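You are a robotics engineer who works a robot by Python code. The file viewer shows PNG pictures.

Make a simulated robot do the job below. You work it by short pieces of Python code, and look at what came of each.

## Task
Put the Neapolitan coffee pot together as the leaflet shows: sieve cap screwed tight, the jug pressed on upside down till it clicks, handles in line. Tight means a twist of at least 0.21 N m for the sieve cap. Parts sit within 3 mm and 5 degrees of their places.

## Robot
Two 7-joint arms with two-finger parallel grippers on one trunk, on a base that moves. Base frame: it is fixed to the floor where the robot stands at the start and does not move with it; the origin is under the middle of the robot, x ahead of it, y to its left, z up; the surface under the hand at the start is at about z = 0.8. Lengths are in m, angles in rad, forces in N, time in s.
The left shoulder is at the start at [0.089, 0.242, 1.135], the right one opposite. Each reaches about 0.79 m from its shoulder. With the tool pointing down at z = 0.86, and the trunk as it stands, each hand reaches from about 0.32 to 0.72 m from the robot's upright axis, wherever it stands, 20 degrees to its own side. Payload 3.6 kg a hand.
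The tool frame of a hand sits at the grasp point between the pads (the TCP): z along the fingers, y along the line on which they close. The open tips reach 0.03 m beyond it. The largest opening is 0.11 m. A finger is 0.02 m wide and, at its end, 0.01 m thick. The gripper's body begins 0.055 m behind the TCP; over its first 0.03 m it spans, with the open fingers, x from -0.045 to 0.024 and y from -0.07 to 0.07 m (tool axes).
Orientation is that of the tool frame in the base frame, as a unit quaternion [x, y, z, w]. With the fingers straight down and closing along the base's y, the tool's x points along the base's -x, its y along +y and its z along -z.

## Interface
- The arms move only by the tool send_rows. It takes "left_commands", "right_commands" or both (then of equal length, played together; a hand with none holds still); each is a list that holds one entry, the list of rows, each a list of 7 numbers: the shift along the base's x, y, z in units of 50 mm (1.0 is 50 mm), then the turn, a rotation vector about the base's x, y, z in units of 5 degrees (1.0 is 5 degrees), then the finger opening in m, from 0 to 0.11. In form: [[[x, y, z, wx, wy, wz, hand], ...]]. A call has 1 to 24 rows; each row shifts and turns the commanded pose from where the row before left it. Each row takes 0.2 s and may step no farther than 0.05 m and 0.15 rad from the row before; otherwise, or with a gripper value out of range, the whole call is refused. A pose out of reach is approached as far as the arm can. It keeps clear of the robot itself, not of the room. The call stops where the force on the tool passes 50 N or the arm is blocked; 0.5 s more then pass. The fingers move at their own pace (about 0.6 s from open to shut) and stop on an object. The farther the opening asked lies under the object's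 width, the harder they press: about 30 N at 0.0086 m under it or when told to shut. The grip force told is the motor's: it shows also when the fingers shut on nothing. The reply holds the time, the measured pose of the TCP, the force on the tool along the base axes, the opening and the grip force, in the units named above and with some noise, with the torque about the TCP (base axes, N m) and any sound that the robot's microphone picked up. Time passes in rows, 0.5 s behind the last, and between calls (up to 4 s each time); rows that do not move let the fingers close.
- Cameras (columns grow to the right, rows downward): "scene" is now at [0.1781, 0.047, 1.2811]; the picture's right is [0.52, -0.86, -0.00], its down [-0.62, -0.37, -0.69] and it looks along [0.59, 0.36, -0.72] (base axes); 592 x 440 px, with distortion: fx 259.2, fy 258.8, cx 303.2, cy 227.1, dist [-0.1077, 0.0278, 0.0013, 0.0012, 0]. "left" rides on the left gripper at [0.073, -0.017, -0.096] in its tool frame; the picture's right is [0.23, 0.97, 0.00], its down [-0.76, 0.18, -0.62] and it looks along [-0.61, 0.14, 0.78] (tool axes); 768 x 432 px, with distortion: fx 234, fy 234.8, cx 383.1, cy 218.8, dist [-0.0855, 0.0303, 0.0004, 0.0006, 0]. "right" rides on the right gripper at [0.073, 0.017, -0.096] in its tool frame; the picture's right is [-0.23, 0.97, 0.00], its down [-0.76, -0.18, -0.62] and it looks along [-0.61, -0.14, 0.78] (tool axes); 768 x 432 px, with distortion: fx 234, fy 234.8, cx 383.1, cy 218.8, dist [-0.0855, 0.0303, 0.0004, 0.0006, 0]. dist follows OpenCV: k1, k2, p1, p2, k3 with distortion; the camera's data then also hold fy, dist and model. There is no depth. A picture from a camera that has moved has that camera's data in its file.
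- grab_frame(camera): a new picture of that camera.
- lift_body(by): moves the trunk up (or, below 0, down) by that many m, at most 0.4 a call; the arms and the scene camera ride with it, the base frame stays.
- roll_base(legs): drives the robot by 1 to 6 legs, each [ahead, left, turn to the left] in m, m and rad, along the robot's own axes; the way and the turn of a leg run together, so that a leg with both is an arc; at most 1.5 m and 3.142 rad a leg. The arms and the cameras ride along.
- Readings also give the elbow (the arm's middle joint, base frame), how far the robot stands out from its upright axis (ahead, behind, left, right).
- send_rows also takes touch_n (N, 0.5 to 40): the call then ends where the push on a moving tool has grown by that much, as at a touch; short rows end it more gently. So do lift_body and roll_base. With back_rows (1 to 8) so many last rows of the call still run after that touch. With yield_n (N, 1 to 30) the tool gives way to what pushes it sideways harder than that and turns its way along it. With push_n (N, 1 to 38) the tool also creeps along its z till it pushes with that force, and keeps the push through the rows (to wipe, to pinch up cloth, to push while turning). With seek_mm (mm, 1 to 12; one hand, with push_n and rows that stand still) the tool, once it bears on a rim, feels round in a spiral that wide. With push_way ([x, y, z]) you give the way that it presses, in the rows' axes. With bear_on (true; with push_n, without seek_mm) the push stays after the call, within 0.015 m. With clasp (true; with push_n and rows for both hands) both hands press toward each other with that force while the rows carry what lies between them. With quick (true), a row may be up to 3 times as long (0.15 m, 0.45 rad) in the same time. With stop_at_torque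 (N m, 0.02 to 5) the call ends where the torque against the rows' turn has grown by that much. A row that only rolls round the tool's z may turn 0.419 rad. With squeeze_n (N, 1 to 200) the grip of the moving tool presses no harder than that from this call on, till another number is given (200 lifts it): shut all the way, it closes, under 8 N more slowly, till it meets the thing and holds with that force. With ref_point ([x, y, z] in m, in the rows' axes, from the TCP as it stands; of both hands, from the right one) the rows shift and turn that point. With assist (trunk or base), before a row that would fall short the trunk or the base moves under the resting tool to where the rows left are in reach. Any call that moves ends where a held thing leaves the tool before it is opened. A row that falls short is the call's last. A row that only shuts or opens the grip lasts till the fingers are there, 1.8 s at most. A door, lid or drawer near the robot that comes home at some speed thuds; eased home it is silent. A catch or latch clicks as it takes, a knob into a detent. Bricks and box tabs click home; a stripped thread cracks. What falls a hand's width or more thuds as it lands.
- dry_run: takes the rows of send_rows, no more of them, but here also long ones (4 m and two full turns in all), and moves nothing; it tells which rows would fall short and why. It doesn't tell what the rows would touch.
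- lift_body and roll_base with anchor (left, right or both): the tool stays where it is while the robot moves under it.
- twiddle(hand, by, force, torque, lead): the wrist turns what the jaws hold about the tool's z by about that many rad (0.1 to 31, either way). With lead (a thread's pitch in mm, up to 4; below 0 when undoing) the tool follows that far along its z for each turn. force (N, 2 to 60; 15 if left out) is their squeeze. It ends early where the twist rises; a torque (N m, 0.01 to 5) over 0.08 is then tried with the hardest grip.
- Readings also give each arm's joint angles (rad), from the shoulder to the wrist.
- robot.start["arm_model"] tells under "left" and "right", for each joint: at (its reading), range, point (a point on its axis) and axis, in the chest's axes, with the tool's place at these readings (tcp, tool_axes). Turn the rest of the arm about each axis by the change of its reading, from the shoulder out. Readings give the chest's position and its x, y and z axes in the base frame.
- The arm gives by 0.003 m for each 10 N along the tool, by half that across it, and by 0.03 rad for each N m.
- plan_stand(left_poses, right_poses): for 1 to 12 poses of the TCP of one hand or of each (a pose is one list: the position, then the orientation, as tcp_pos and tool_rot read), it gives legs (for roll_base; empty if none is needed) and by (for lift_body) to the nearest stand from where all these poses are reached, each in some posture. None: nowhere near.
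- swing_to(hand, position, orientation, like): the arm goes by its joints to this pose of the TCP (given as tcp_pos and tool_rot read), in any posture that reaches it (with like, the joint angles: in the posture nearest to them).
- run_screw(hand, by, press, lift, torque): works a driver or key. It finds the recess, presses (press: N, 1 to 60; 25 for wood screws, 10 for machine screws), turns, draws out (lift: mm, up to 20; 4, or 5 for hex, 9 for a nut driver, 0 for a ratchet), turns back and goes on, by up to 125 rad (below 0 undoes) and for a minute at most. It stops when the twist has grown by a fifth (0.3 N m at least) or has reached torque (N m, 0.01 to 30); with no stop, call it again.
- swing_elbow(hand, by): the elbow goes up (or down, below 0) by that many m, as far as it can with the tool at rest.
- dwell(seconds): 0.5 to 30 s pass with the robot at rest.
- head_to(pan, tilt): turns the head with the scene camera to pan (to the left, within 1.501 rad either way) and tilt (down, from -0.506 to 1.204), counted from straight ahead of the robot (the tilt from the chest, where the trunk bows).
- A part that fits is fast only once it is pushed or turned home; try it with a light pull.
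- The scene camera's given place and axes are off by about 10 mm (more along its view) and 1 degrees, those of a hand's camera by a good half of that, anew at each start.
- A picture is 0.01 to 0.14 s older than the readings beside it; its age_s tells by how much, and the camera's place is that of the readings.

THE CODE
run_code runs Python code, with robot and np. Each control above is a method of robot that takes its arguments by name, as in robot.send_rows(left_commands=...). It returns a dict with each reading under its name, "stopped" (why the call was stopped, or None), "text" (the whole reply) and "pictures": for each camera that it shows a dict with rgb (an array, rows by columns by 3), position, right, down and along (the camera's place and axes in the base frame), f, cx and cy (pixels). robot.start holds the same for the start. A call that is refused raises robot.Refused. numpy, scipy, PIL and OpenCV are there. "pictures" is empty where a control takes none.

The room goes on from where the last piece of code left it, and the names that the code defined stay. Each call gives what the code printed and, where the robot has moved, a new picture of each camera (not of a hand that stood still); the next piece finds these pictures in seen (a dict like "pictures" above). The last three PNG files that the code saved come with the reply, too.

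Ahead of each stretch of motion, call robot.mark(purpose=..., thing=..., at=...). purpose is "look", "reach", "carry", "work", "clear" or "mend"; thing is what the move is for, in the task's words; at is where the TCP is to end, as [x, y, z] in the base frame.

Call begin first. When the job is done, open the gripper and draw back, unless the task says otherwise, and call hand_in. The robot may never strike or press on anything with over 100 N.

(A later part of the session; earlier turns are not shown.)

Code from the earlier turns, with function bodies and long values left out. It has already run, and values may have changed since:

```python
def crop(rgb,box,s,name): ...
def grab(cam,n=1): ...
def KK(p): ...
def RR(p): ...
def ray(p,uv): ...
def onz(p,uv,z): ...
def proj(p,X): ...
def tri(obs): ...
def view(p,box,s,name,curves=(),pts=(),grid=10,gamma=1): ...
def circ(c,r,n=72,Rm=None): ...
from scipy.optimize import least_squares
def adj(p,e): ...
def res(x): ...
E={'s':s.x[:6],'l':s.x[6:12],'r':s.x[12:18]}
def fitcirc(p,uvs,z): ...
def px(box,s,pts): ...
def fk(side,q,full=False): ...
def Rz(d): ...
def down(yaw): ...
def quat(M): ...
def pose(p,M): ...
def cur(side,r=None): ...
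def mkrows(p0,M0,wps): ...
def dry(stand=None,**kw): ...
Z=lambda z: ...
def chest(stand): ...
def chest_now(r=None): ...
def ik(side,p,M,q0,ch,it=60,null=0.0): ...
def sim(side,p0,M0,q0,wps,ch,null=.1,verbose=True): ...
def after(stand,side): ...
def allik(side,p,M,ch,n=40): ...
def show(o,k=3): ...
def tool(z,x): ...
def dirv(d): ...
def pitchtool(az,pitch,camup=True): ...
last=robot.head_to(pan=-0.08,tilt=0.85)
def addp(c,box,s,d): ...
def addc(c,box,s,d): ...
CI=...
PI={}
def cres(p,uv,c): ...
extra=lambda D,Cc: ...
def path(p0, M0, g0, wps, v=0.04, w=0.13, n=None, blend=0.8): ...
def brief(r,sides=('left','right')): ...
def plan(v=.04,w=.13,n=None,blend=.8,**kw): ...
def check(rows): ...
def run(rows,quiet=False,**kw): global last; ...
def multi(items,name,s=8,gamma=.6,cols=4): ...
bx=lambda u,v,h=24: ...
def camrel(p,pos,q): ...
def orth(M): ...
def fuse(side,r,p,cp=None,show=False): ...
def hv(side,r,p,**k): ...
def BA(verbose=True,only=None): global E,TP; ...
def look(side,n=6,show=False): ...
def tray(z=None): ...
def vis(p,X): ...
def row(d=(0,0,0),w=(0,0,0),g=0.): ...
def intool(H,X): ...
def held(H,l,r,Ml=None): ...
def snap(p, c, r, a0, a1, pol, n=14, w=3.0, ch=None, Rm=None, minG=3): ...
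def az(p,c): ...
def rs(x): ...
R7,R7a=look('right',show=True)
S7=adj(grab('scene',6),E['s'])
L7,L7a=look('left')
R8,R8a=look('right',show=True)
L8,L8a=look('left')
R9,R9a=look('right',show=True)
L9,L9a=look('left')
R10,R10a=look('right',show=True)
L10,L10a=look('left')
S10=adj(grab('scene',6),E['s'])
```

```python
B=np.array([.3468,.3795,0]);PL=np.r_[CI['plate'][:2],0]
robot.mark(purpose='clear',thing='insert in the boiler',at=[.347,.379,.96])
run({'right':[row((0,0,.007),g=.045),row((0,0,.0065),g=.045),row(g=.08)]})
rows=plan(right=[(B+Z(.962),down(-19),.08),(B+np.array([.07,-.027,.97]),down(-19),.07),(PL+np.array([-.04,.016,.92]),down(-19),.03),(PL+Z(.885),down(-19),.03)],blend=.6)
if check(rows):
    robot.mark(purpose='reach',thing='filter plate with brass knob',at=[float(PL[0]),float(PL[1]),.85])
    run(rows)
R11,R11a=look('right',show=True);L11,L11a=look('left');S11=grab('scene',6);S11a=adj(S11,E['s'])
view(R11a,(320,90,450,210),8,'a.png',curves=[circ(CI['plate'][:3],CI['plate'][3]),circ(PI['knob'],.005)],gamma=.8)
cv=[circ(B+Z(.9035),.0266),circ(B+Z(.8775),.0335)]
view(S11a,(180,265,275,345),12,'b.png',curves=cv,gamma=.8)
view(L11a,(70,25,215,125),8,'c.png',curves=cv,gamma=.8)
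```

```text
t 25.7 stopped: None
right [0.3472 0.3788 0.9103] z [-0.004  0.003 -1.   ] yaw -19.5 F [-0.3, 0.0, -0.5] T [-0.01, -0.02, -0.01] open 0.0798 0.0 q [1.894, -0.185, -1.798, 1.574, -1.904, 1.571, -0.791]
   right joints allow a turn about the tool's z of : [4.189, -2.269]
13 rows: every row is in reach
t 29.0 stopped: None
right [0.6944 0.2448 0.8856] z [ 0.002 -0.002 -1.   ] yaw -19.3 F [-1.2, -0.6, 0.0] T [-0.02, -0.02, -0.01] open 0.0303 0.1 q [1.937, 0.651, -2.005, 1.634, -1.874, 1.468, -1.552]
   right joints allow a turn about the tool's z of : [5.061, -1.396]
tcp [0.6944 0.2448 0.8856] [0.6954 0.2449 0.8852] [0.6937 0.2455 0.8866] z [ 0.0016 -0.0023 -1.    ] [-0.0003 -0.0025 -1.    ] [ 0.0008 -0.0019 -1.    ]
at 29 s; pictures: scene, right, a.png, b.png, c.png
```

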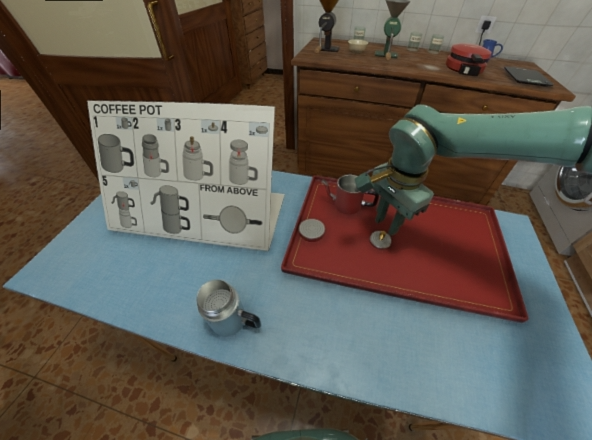

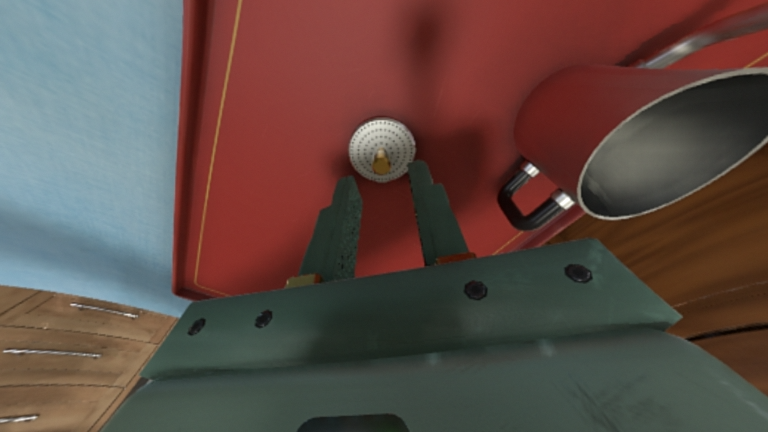

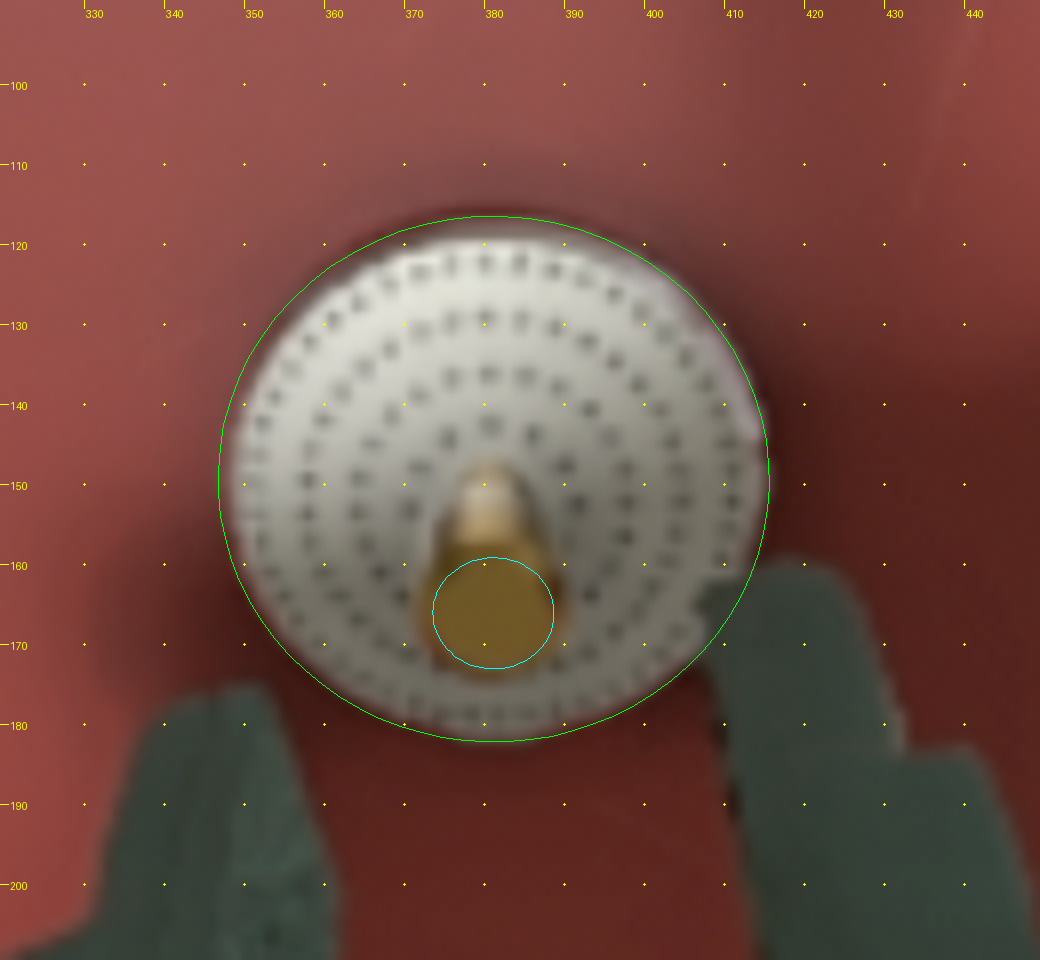

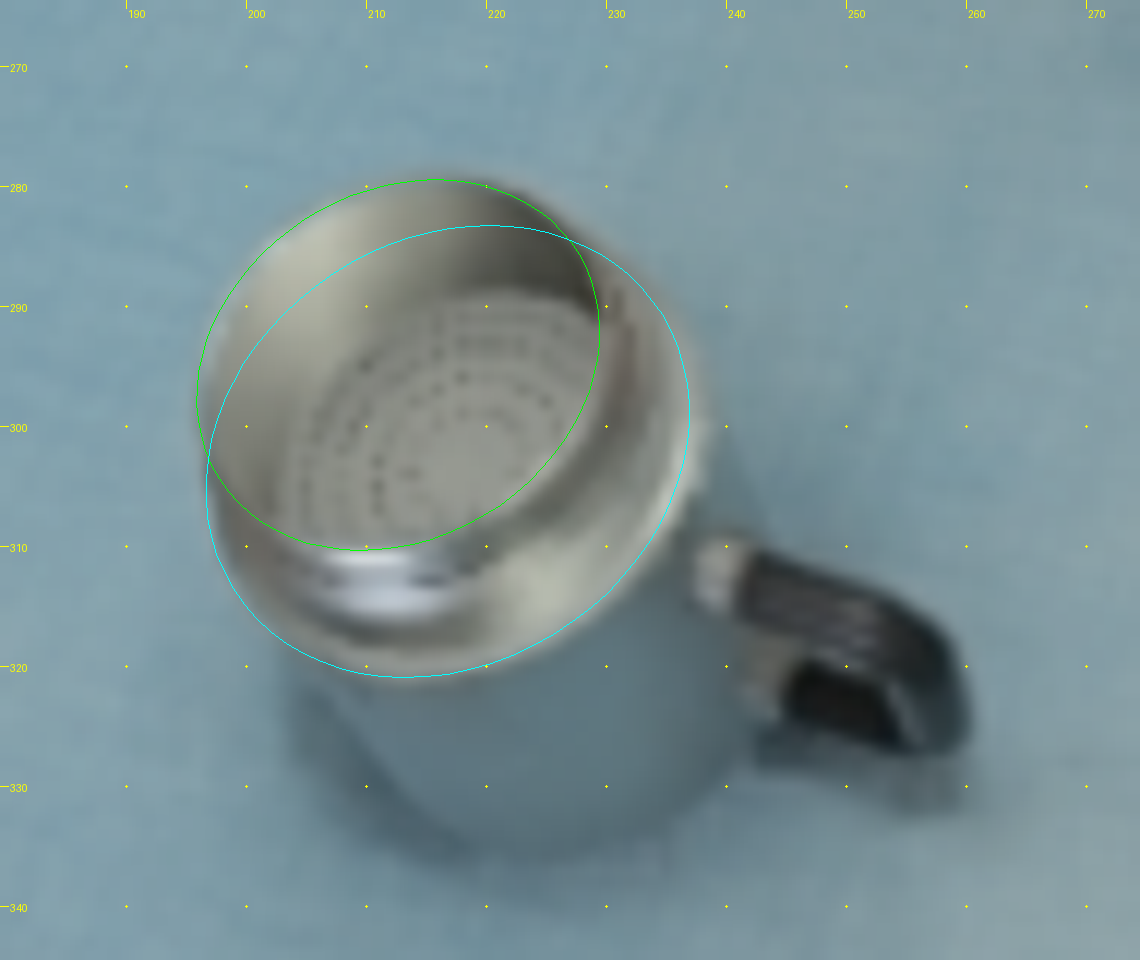

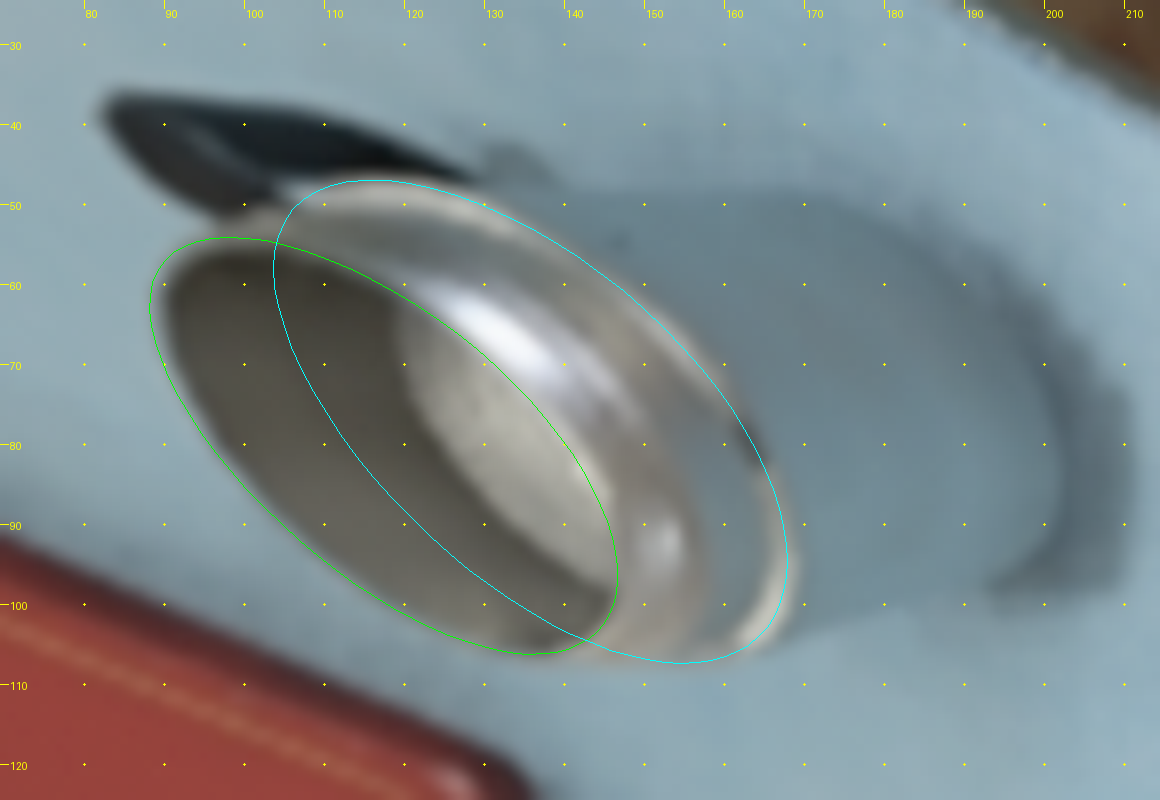

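```python
d=np.array([.6926,.2448,.8525])-R11['tcp']
robot.mark(purpose='reach',thing='filter plate with brass knob',at=[.6926,.2448,.8525])
run({'right':[row(d*[.6,.6,.35],g=.03),row(d*[.4,.4,.4],g=.03),row(d*[0,0,.25],g=.026)]})
R12,R12a=look('right',show=True)
view(R12a,(320,100,450,220),8,'a.png',curves=[circ(CI['plate'][:3],CI['plate'][3]),circ(PI['knob'],.006),held(R12,np.array([0,0,R12['tcp'][2]-.836]),.006)],gamma=.8)
view(R11a,(485,0,768,245),5,'b.png',curves=[circ(CI['jug'][:3],CI['jug'][3]),circ(np.r_[CI['jug'][:2],.8056],.034)],gamma=.8,grid=20)
```

```text
t 30.2 stopped: None
right [0.6912 0.2465 0.8514] z [ 0.002 -0.002 -1.   ] yaw -19.3 F [0.8, 0.0, -0.9] T [-0.01, -0.03, 0.02] open 0.0258 0.0 q [1.866, 0.632, -2.014, 1.611, -1.902, 1.407, -1.513]
   right joints allow a turn about the tool's z of : [5.061, -1.396]
tcp [0.6912 0.2465 0.8514] [0.692  0.2462 0.8511] [0.6906 0.2464 0.8529] z [ 0.0016 -0.0023 -1.    ] [-0.0001 -0.0042 -1.    ] [ 0.0007 -0.0043 -1.    ]
at 30 s; pictures: scene, right, a.png, b.png
```

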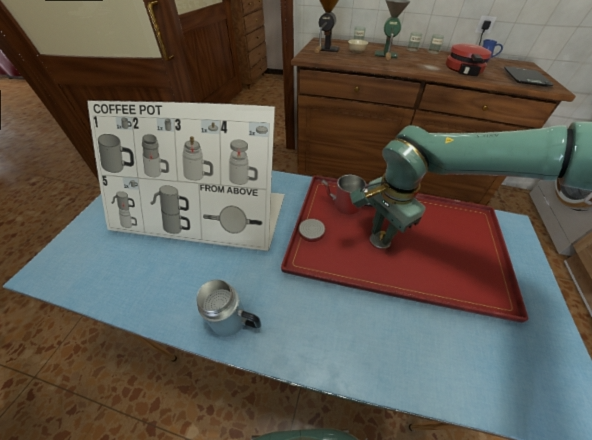

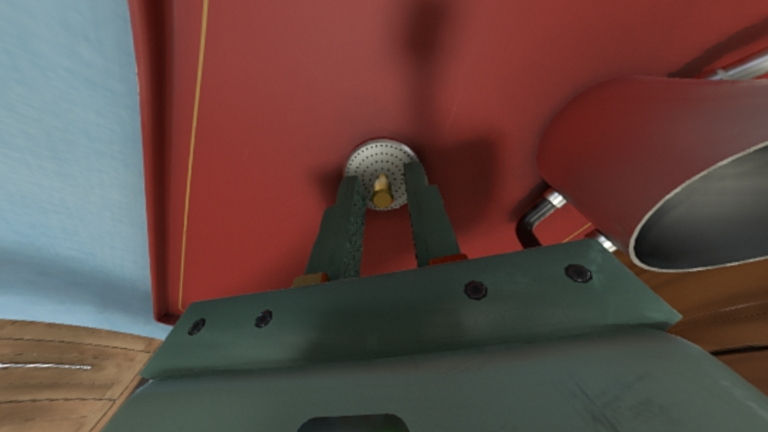

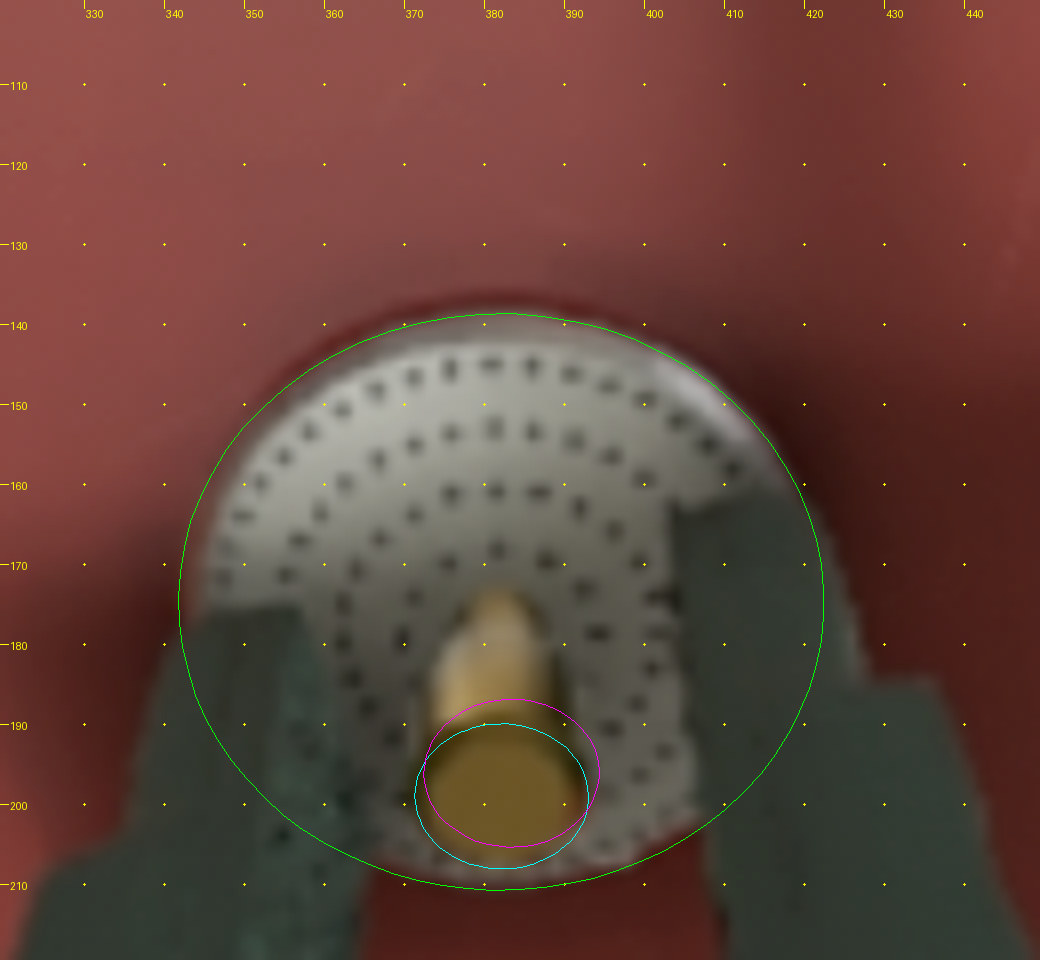

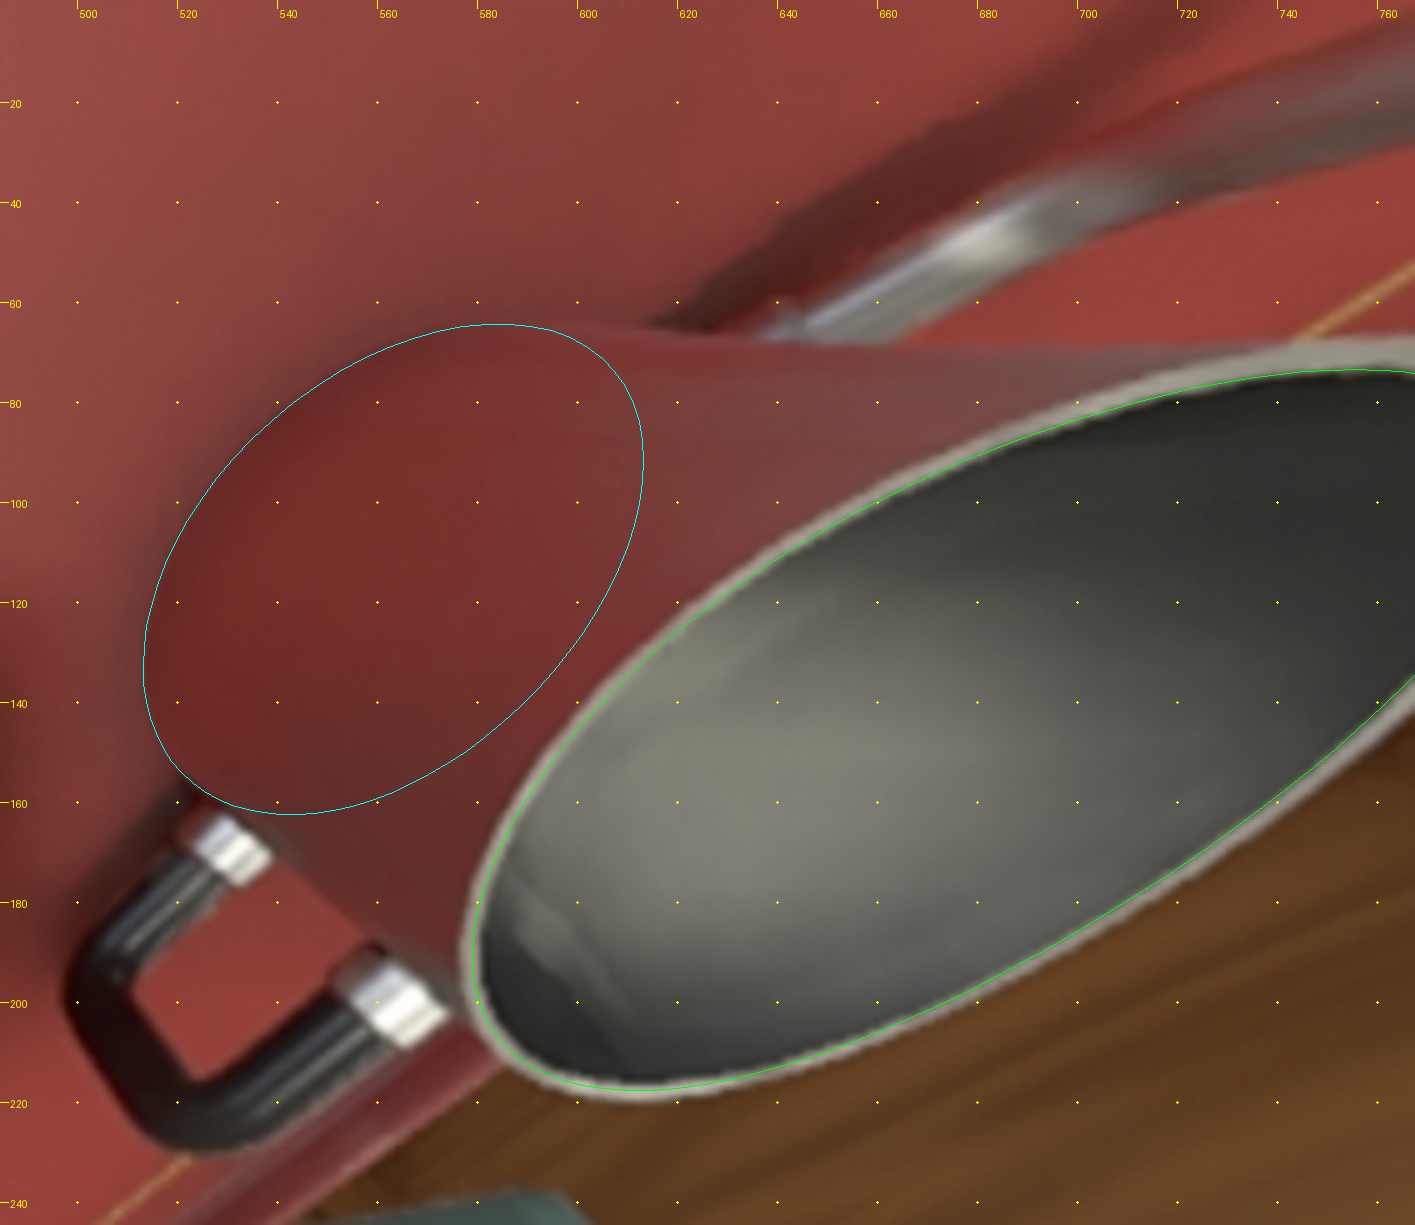

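```python
run({'right':[row((.0012,-.0012,0),g=.018),row(g=0),row(g=0)]})
R13,R13a=look('right',show=True)
if .006<last['right_opening']<.016:
    rows=plan(right=[(PL+Z(.89),down(-19),0),(B+np.array([.06,-.023,.975]),down(-19),0),(B+np.array([.002,0,.958]),down(-19),0)],blend=.6)
    if check(rows):
        robot.mark(purpose='carry',thing='filter plate into the insert',at=[.347,.379,.916])
        run(rows)
R14,R14a=look('right',show=True);L14,L14a=look('left');S14a=adj(grab('scene',6),E['s'])
lp=np.array([0,0,.0395])
cv=[circ(B+Z(.9035),.0266),held(R14,lp,.025)]
view(R14a,(320,95,450,215),8,'a.png',curves=cv,gamma=.8)
view(S14a,(170,255,275,345),10,'b.png',curves=cv,gamma=.8)
view(L14a,(55,25,200,125),8,'c.png',curves=cv,gamma=.8)
```

```text
t 31.1 stopped: None
right [0.6913 0.2444 0.8524] z [ 0.001 -0.004 -1.   ] yaw -19.3 F [-0.3, 1.2, 2.3] T [-0.04, 0.02, 0.0] open 0.0118 30.2 q [1.866, 0.637, -2.014, 1.614, -1.902, 1.407, -1.517]
   left_mean force : [0.1, 0.19, 0.0]
   right_mean force : [-0.39, 1.07, 2.86]
   right joints allow a turn about the tool's z of : [5.061, -1.396]
tcp [0.6913 0.2444 0.8524] [0.6927 0.2444 0.8524] [0.6911 0.245  0.8529] z [ 0.0013 -0.0043 -1.    ] [-0.0003 -0.0033 -1.    ] [-0.0006 -0.0042 -1.    ]
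12 rows: every row is in reach
t 34.3 stopped: None
right [0.349  0.3805 0.9573] z [-0.004  0.003 -1.   ] yaw -18.6 F [0.7, -0.2, -0.7] T [0.0, -0.03, -0.01] open 0.0118 29.6 q [1.991, -0.169, -1.735, 1.578, -1.836, 1.634, -0.852]
   right joints allow a turn about the tool's z of : [4.363, -2.094]
tcp [0.349  0.3805 0.9573] [0.3498 0.3803 0.9563] [0.3487 0.3802 0.9575] z [-0.0036  0.0026 -1.    ] [-0.0039  0.0025 -1.    ] [-0.0037  0.0032 -1.    ]
at 34 s; pictures: scene, right, a.png, b.png, c.png
```

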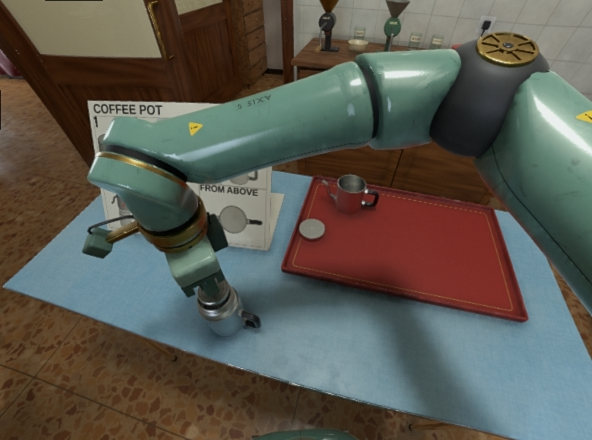

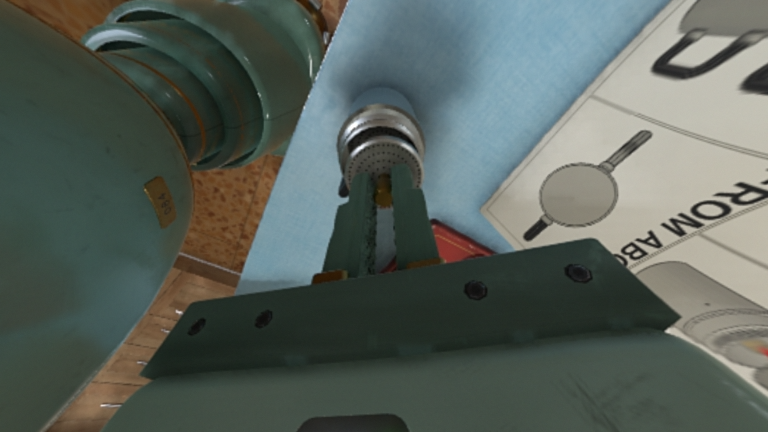

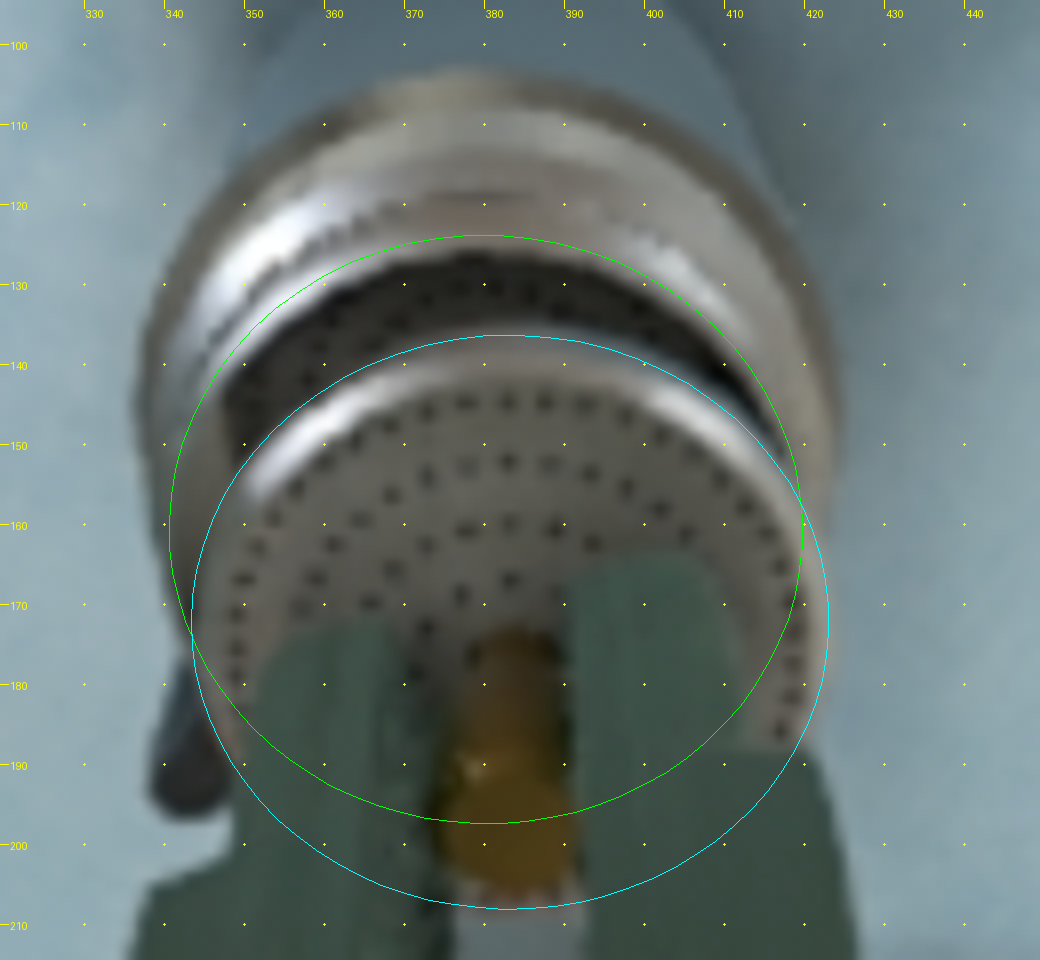

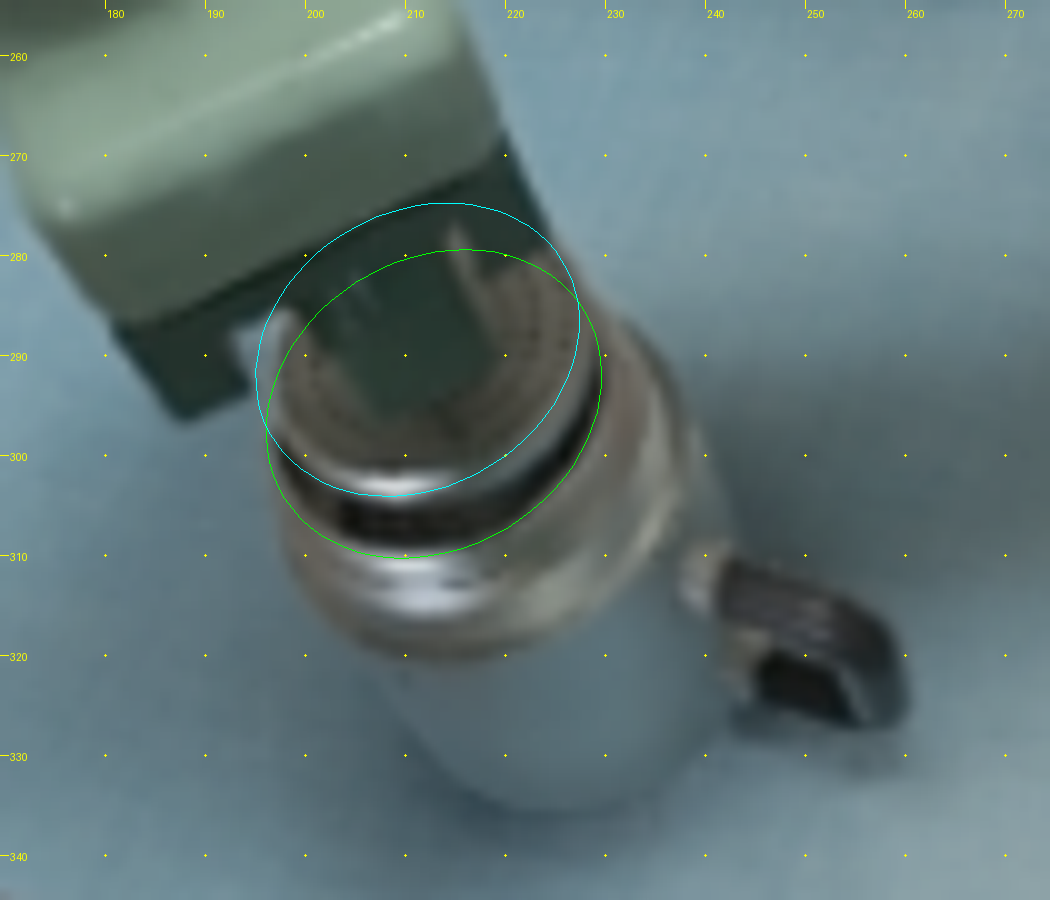

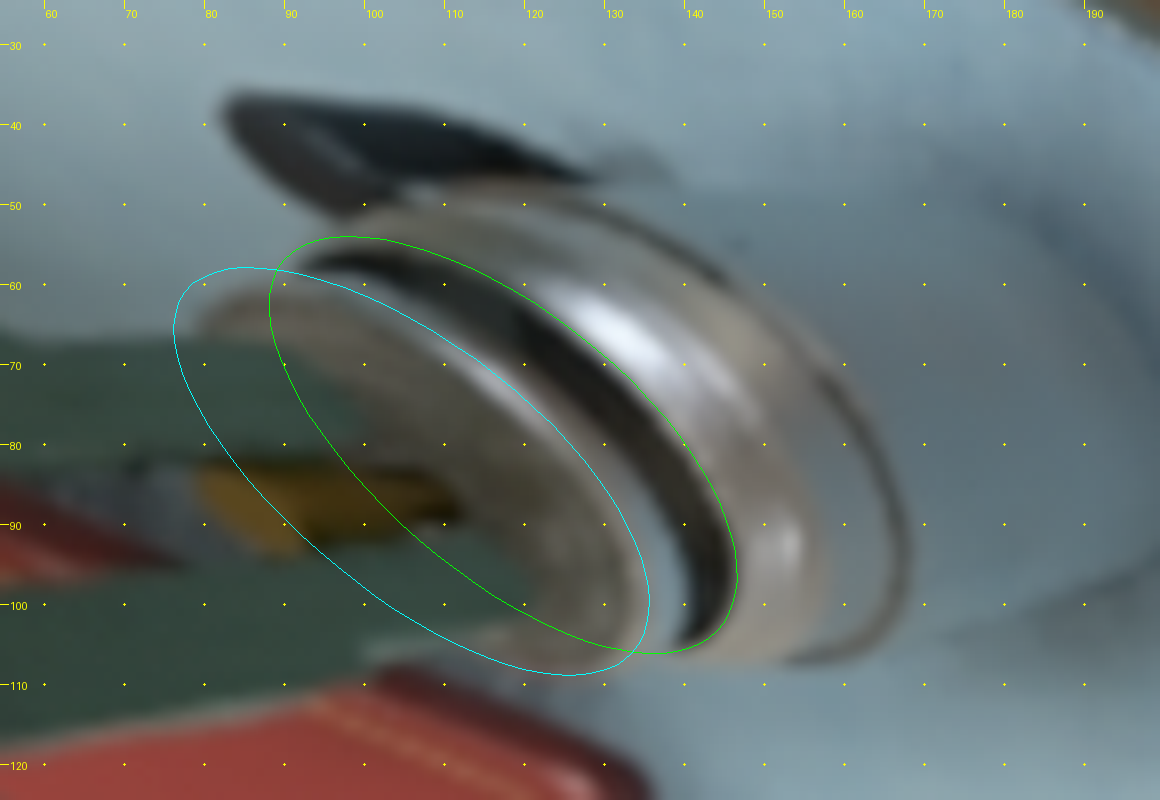

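```python
def gapfit(views,cb,rb,cn_,rn,span=55,w=3.,pa=-1,pb=1):
    data=[]
    for p in views:
        a=az(p,cn_);data.append((p,snap(p,cb,rb,a-span,a+span,pa,w=w),snap(p,cn_,rn,a-span,a+span,pb,w=w)))
    def rs(x):
        o=[]
        for k,(p,A_,B_) in enumerate(data):
            sh=x[7+2*k:9+2*k]
            o+=[cres(p,A_+sh,x[:4])/.3,cres(p,B_+sh,np.r_[x[4:6],cn_[2],x[6]])/.3,sh/1.]
        o+=[[(x[2]-cb[2])/.001,(x[3]-rb)/.0007,(x[6]-rn)/.0005]]
        return np.concatenate(o)
    s=least_squares(rs,np.r_[cb,rb,cn_[:2],rn,np.zeros(2*len(views))],loss='soft_l1',x_scale=[.001]*7+[1]*2*len(views))
    print(cb,s.x,s.cost,'shift needed',s.x[4:6]-s.x[:2]);return data,s.x
data,x=gapfit((R14a,S14a,L14a),R14['tcp']+R14['M']@np.array([0,0,.0465]),.0242,B+Z(.9035),.0255)
view(R14a,(335,110,435,180),11,'a.png',pts=np.r_[data[0][1],data[0][2]],gamma=.8)
```

```text
[0.349  0.3805 0.9105] [ 0.3504  0.3805  0.9101  0.0242  0.3473  0.3793  0.026   0.042   0.0598 -0.3659  0.137  -0.6282 -0.3986] 51.35658557737812 shift needed [-0.0031 -0.0012]
at 34 s; pictures: a.png
```

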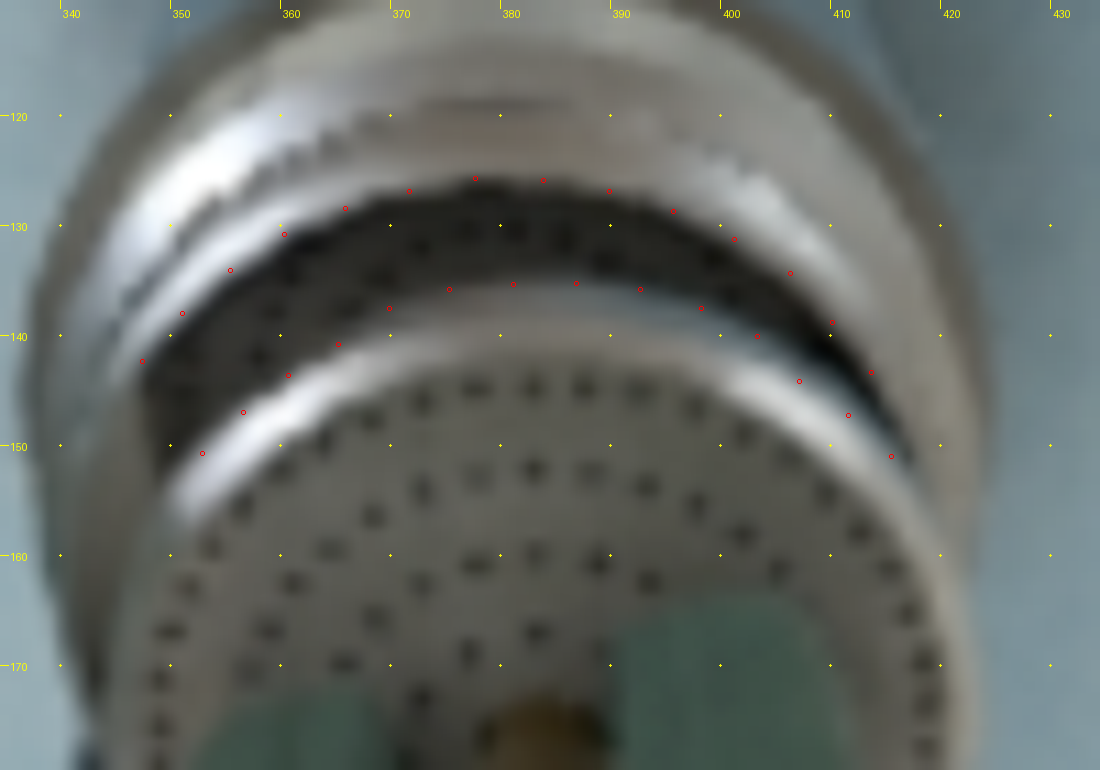

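```python
run({'right':[row((-.0029,-.0014,-.002),g=0),row((0,0,-.003),g=0)]+[row((0,0,-.005),g=0)]*6+[row((0,0,-.003),g=0)]*5},touch_n=4)
R15,R15a=look('right',show=True);L15,L15a=look('left');S15a=adj(grab('scene',6),E['s'])
cv=[circ(B+Z(.9035),.0266),held(R15,lp,.0245)]
view(R15a,(310,105,460,250),7,'a.png',curves=cv,gamma=.6)
view(L15a,(55,25,200,125),8,'c.png',curves=cv,gamma=.6)
```

```text
t 35.6 stopped: stopped in row 4 (right hand): the force on the tool changed by as much as was asked; the commanded pose now lies on the row's line, as far along as the tool got
right [0.3456 0.3769 0.9496] z [-0.004  0.003 -1.   ] yaw -18.6 F [-0.1, -0.9, -0.2] T [-0.02, 0.02, -0.03] open 0.0117 30.1 q [1.981, -0.171, -1.744, 1.593, -1.845, 1.621, -0.829]
   right joints allow a turn about the tool's z of : [4.363, -2.094]
   stopped in row 4 (right hand) : the force on the tool changed by as much as was asked; the commanded pose now lies on the row's line, as far along as the tool got
tcp [0.3456 0.3769 0.9496] [0.3462 0.3751 0.9504] [0.3461 0.3772 0.9508] z [-0.0036  0.0026 -1.    ] [-0.0046  0.002  -1.    ] [-0.0021  0.0036 -1.    ]
at 36 s; pictures: scene, right, a.png, c.png
```

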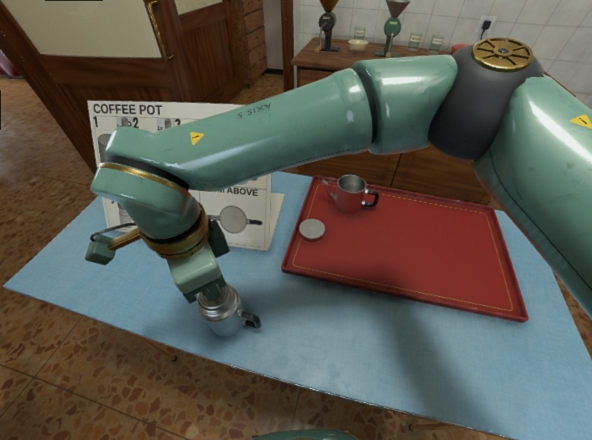

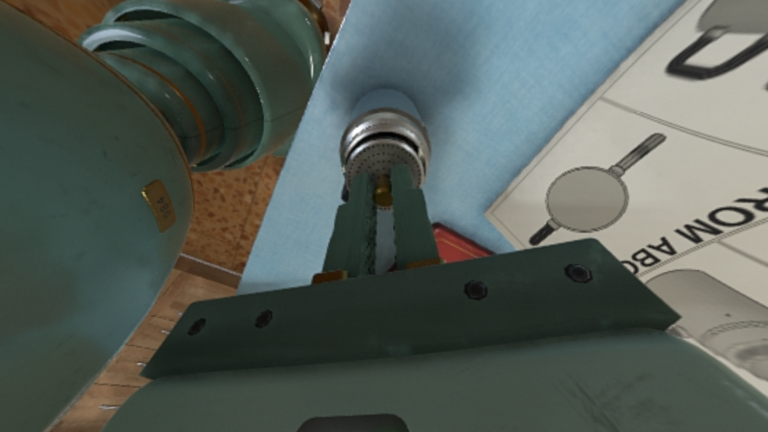

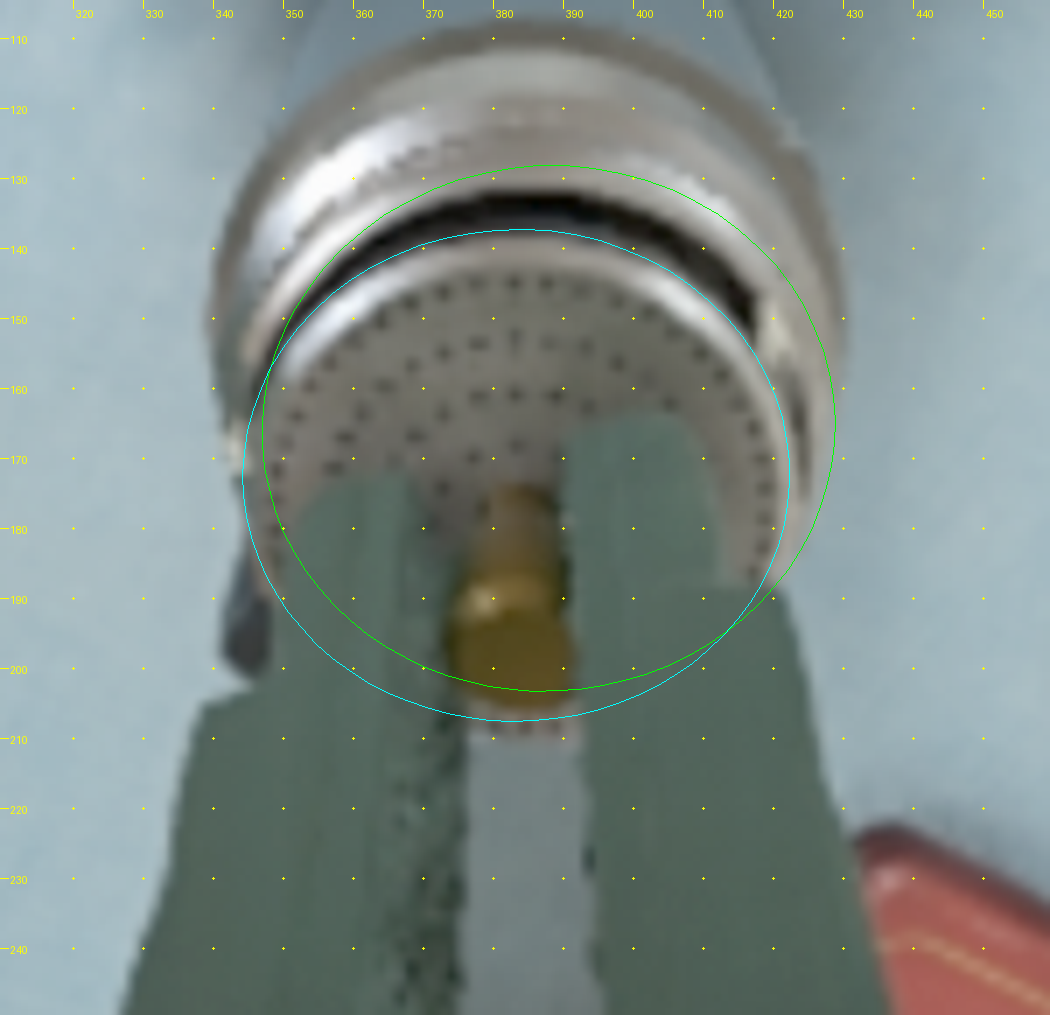

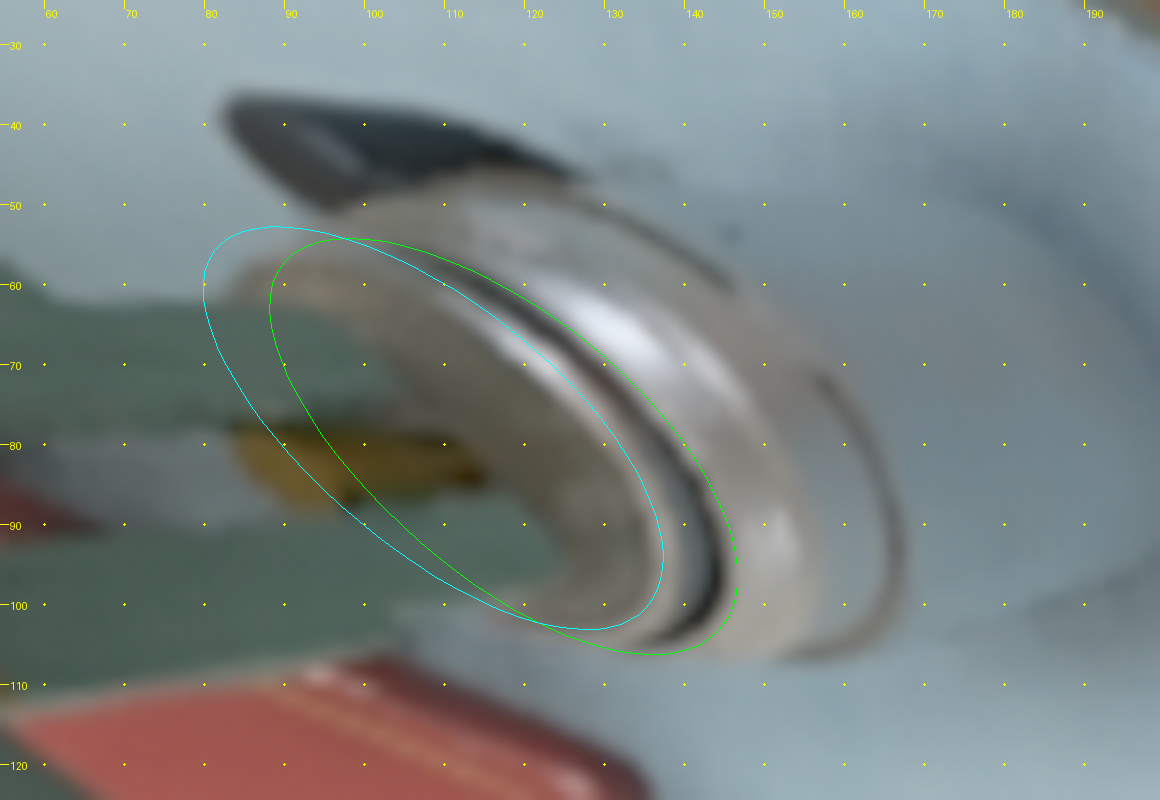

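```python
data,x=gapfit((R15a,S15a,L15a),R15['tcp']+R15['M']@np.array([-.0013,0.0005,.0465]),.0242,B+np.array([0,-.001,.9035]),.026,w=2.)
view(R15a,(335,110,435,180),11,'a.png',pts=np.r_[data[0][1],data[0][2]],gamma=.8)
view(S15a,(185,270,250,330),14,'b.png',pts=np.r_[data[1][1],data[1][2]],gamma=.8)
```

```text
[0.3472 0.3766 0.9038] [ 0.3486  0.376   0.906   0.0255  0.3464  0.3781  0.0257  0.6143 -0.2298  0.8469  0.629  -0.5695 -0.4993] 67.38049447712977 shift needed [-0.0022  0.0021]
at 36 s; pictures: a.png, b.png
```

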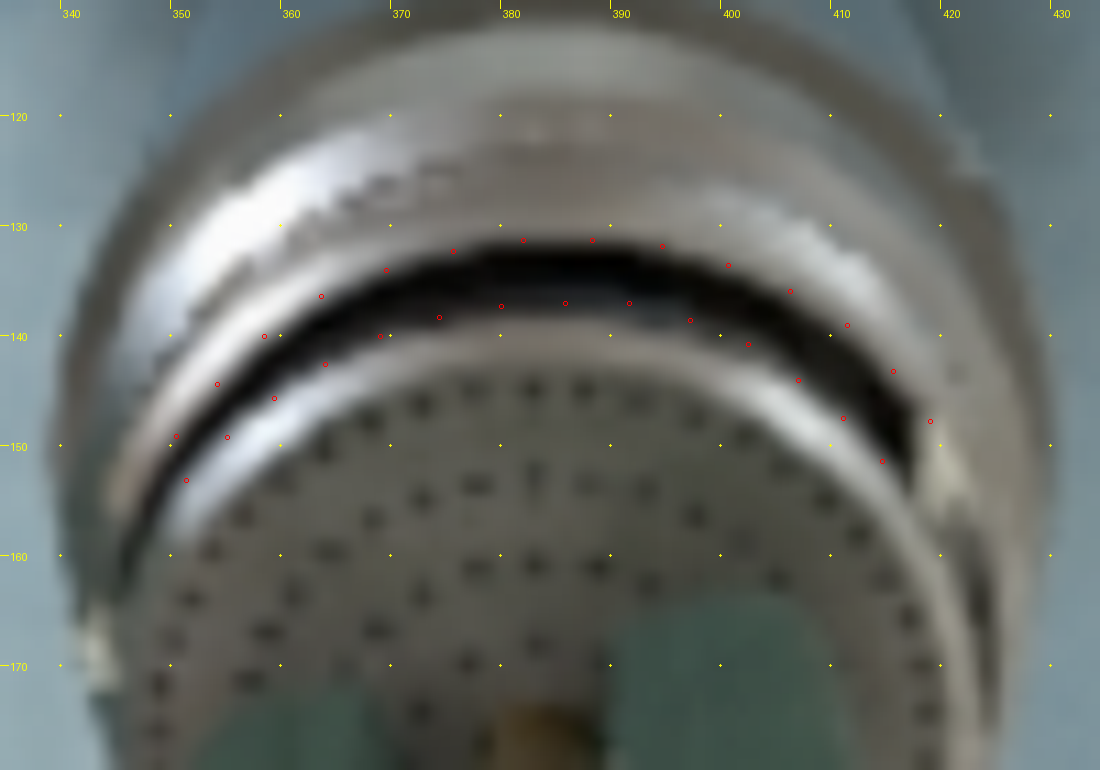

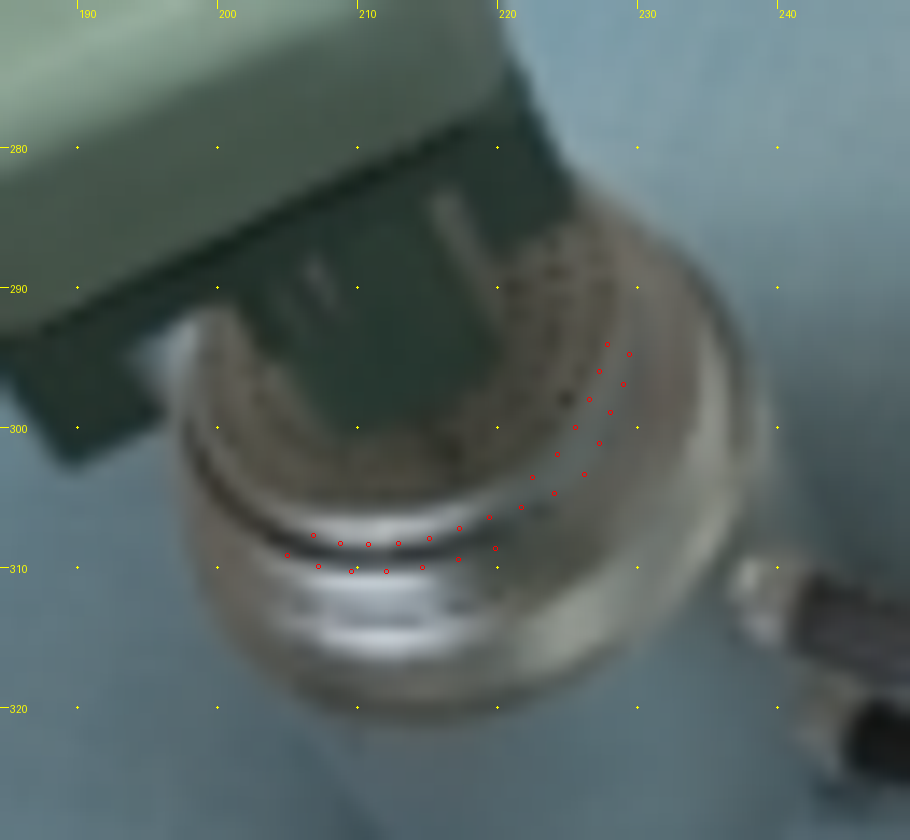

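```python
run({'right':[row((-.0012,.0016,.0003),g=0),row((0,0,-.002),g=0)]+[row((0,0,-.005),g=0)]*6+[row((0,0,-.003),g=0)]*4},touch_n=4)
R16,R16a=look('right',show=True);L16,L16a=look('left');S16a=adj(grab('scene',6),E['s'])
cv=[circ(B+Z(.9035),.0266),held(R16,lp,.0245)]
view(R16a,(310,105,460,250),7,'a.png',curves=cv,gamma=.6)
view(L16a,(55,25,200,125),8,'c.png',curves=cv,gamma=.6)
```

```text
t 38.4 stopped: stopped in row 11 (right hand): the force on the tool changed by as much as was asked; the commanded pose now lies on the row's line, as far along as the tool got
right [0.3445 0.3767 0.9167] z [-0.004  0.003 -1.   ] yaw -18.6 F [0.5, 1.4, -0.3] T [0.01, -0.01, 0.0] open 0.0117 30.0 q [1.92, -0.187, -1.794, 1.588, -1.883, 1.566, -0.792]
   right joints allow a turn about the tool's z of : [4.189, -2.094]
   stopped in row 11 (right hand) : the force on the tool changed by as much as was asked; the commanded pose now lies on the row's line, as far along as the tool got
tcp [0.3445 0.3767 0.9167] [0.3458 0.3773 0.9164] [0.3438 0.3773 0.9176] z [-0.0036  0.0026 -1.    ] [-0.0041  0.003  -1.    ] [-0.0028  0.0043 -1.    ]
at 38 s; pictures: scene, right, a.png, c.png
```

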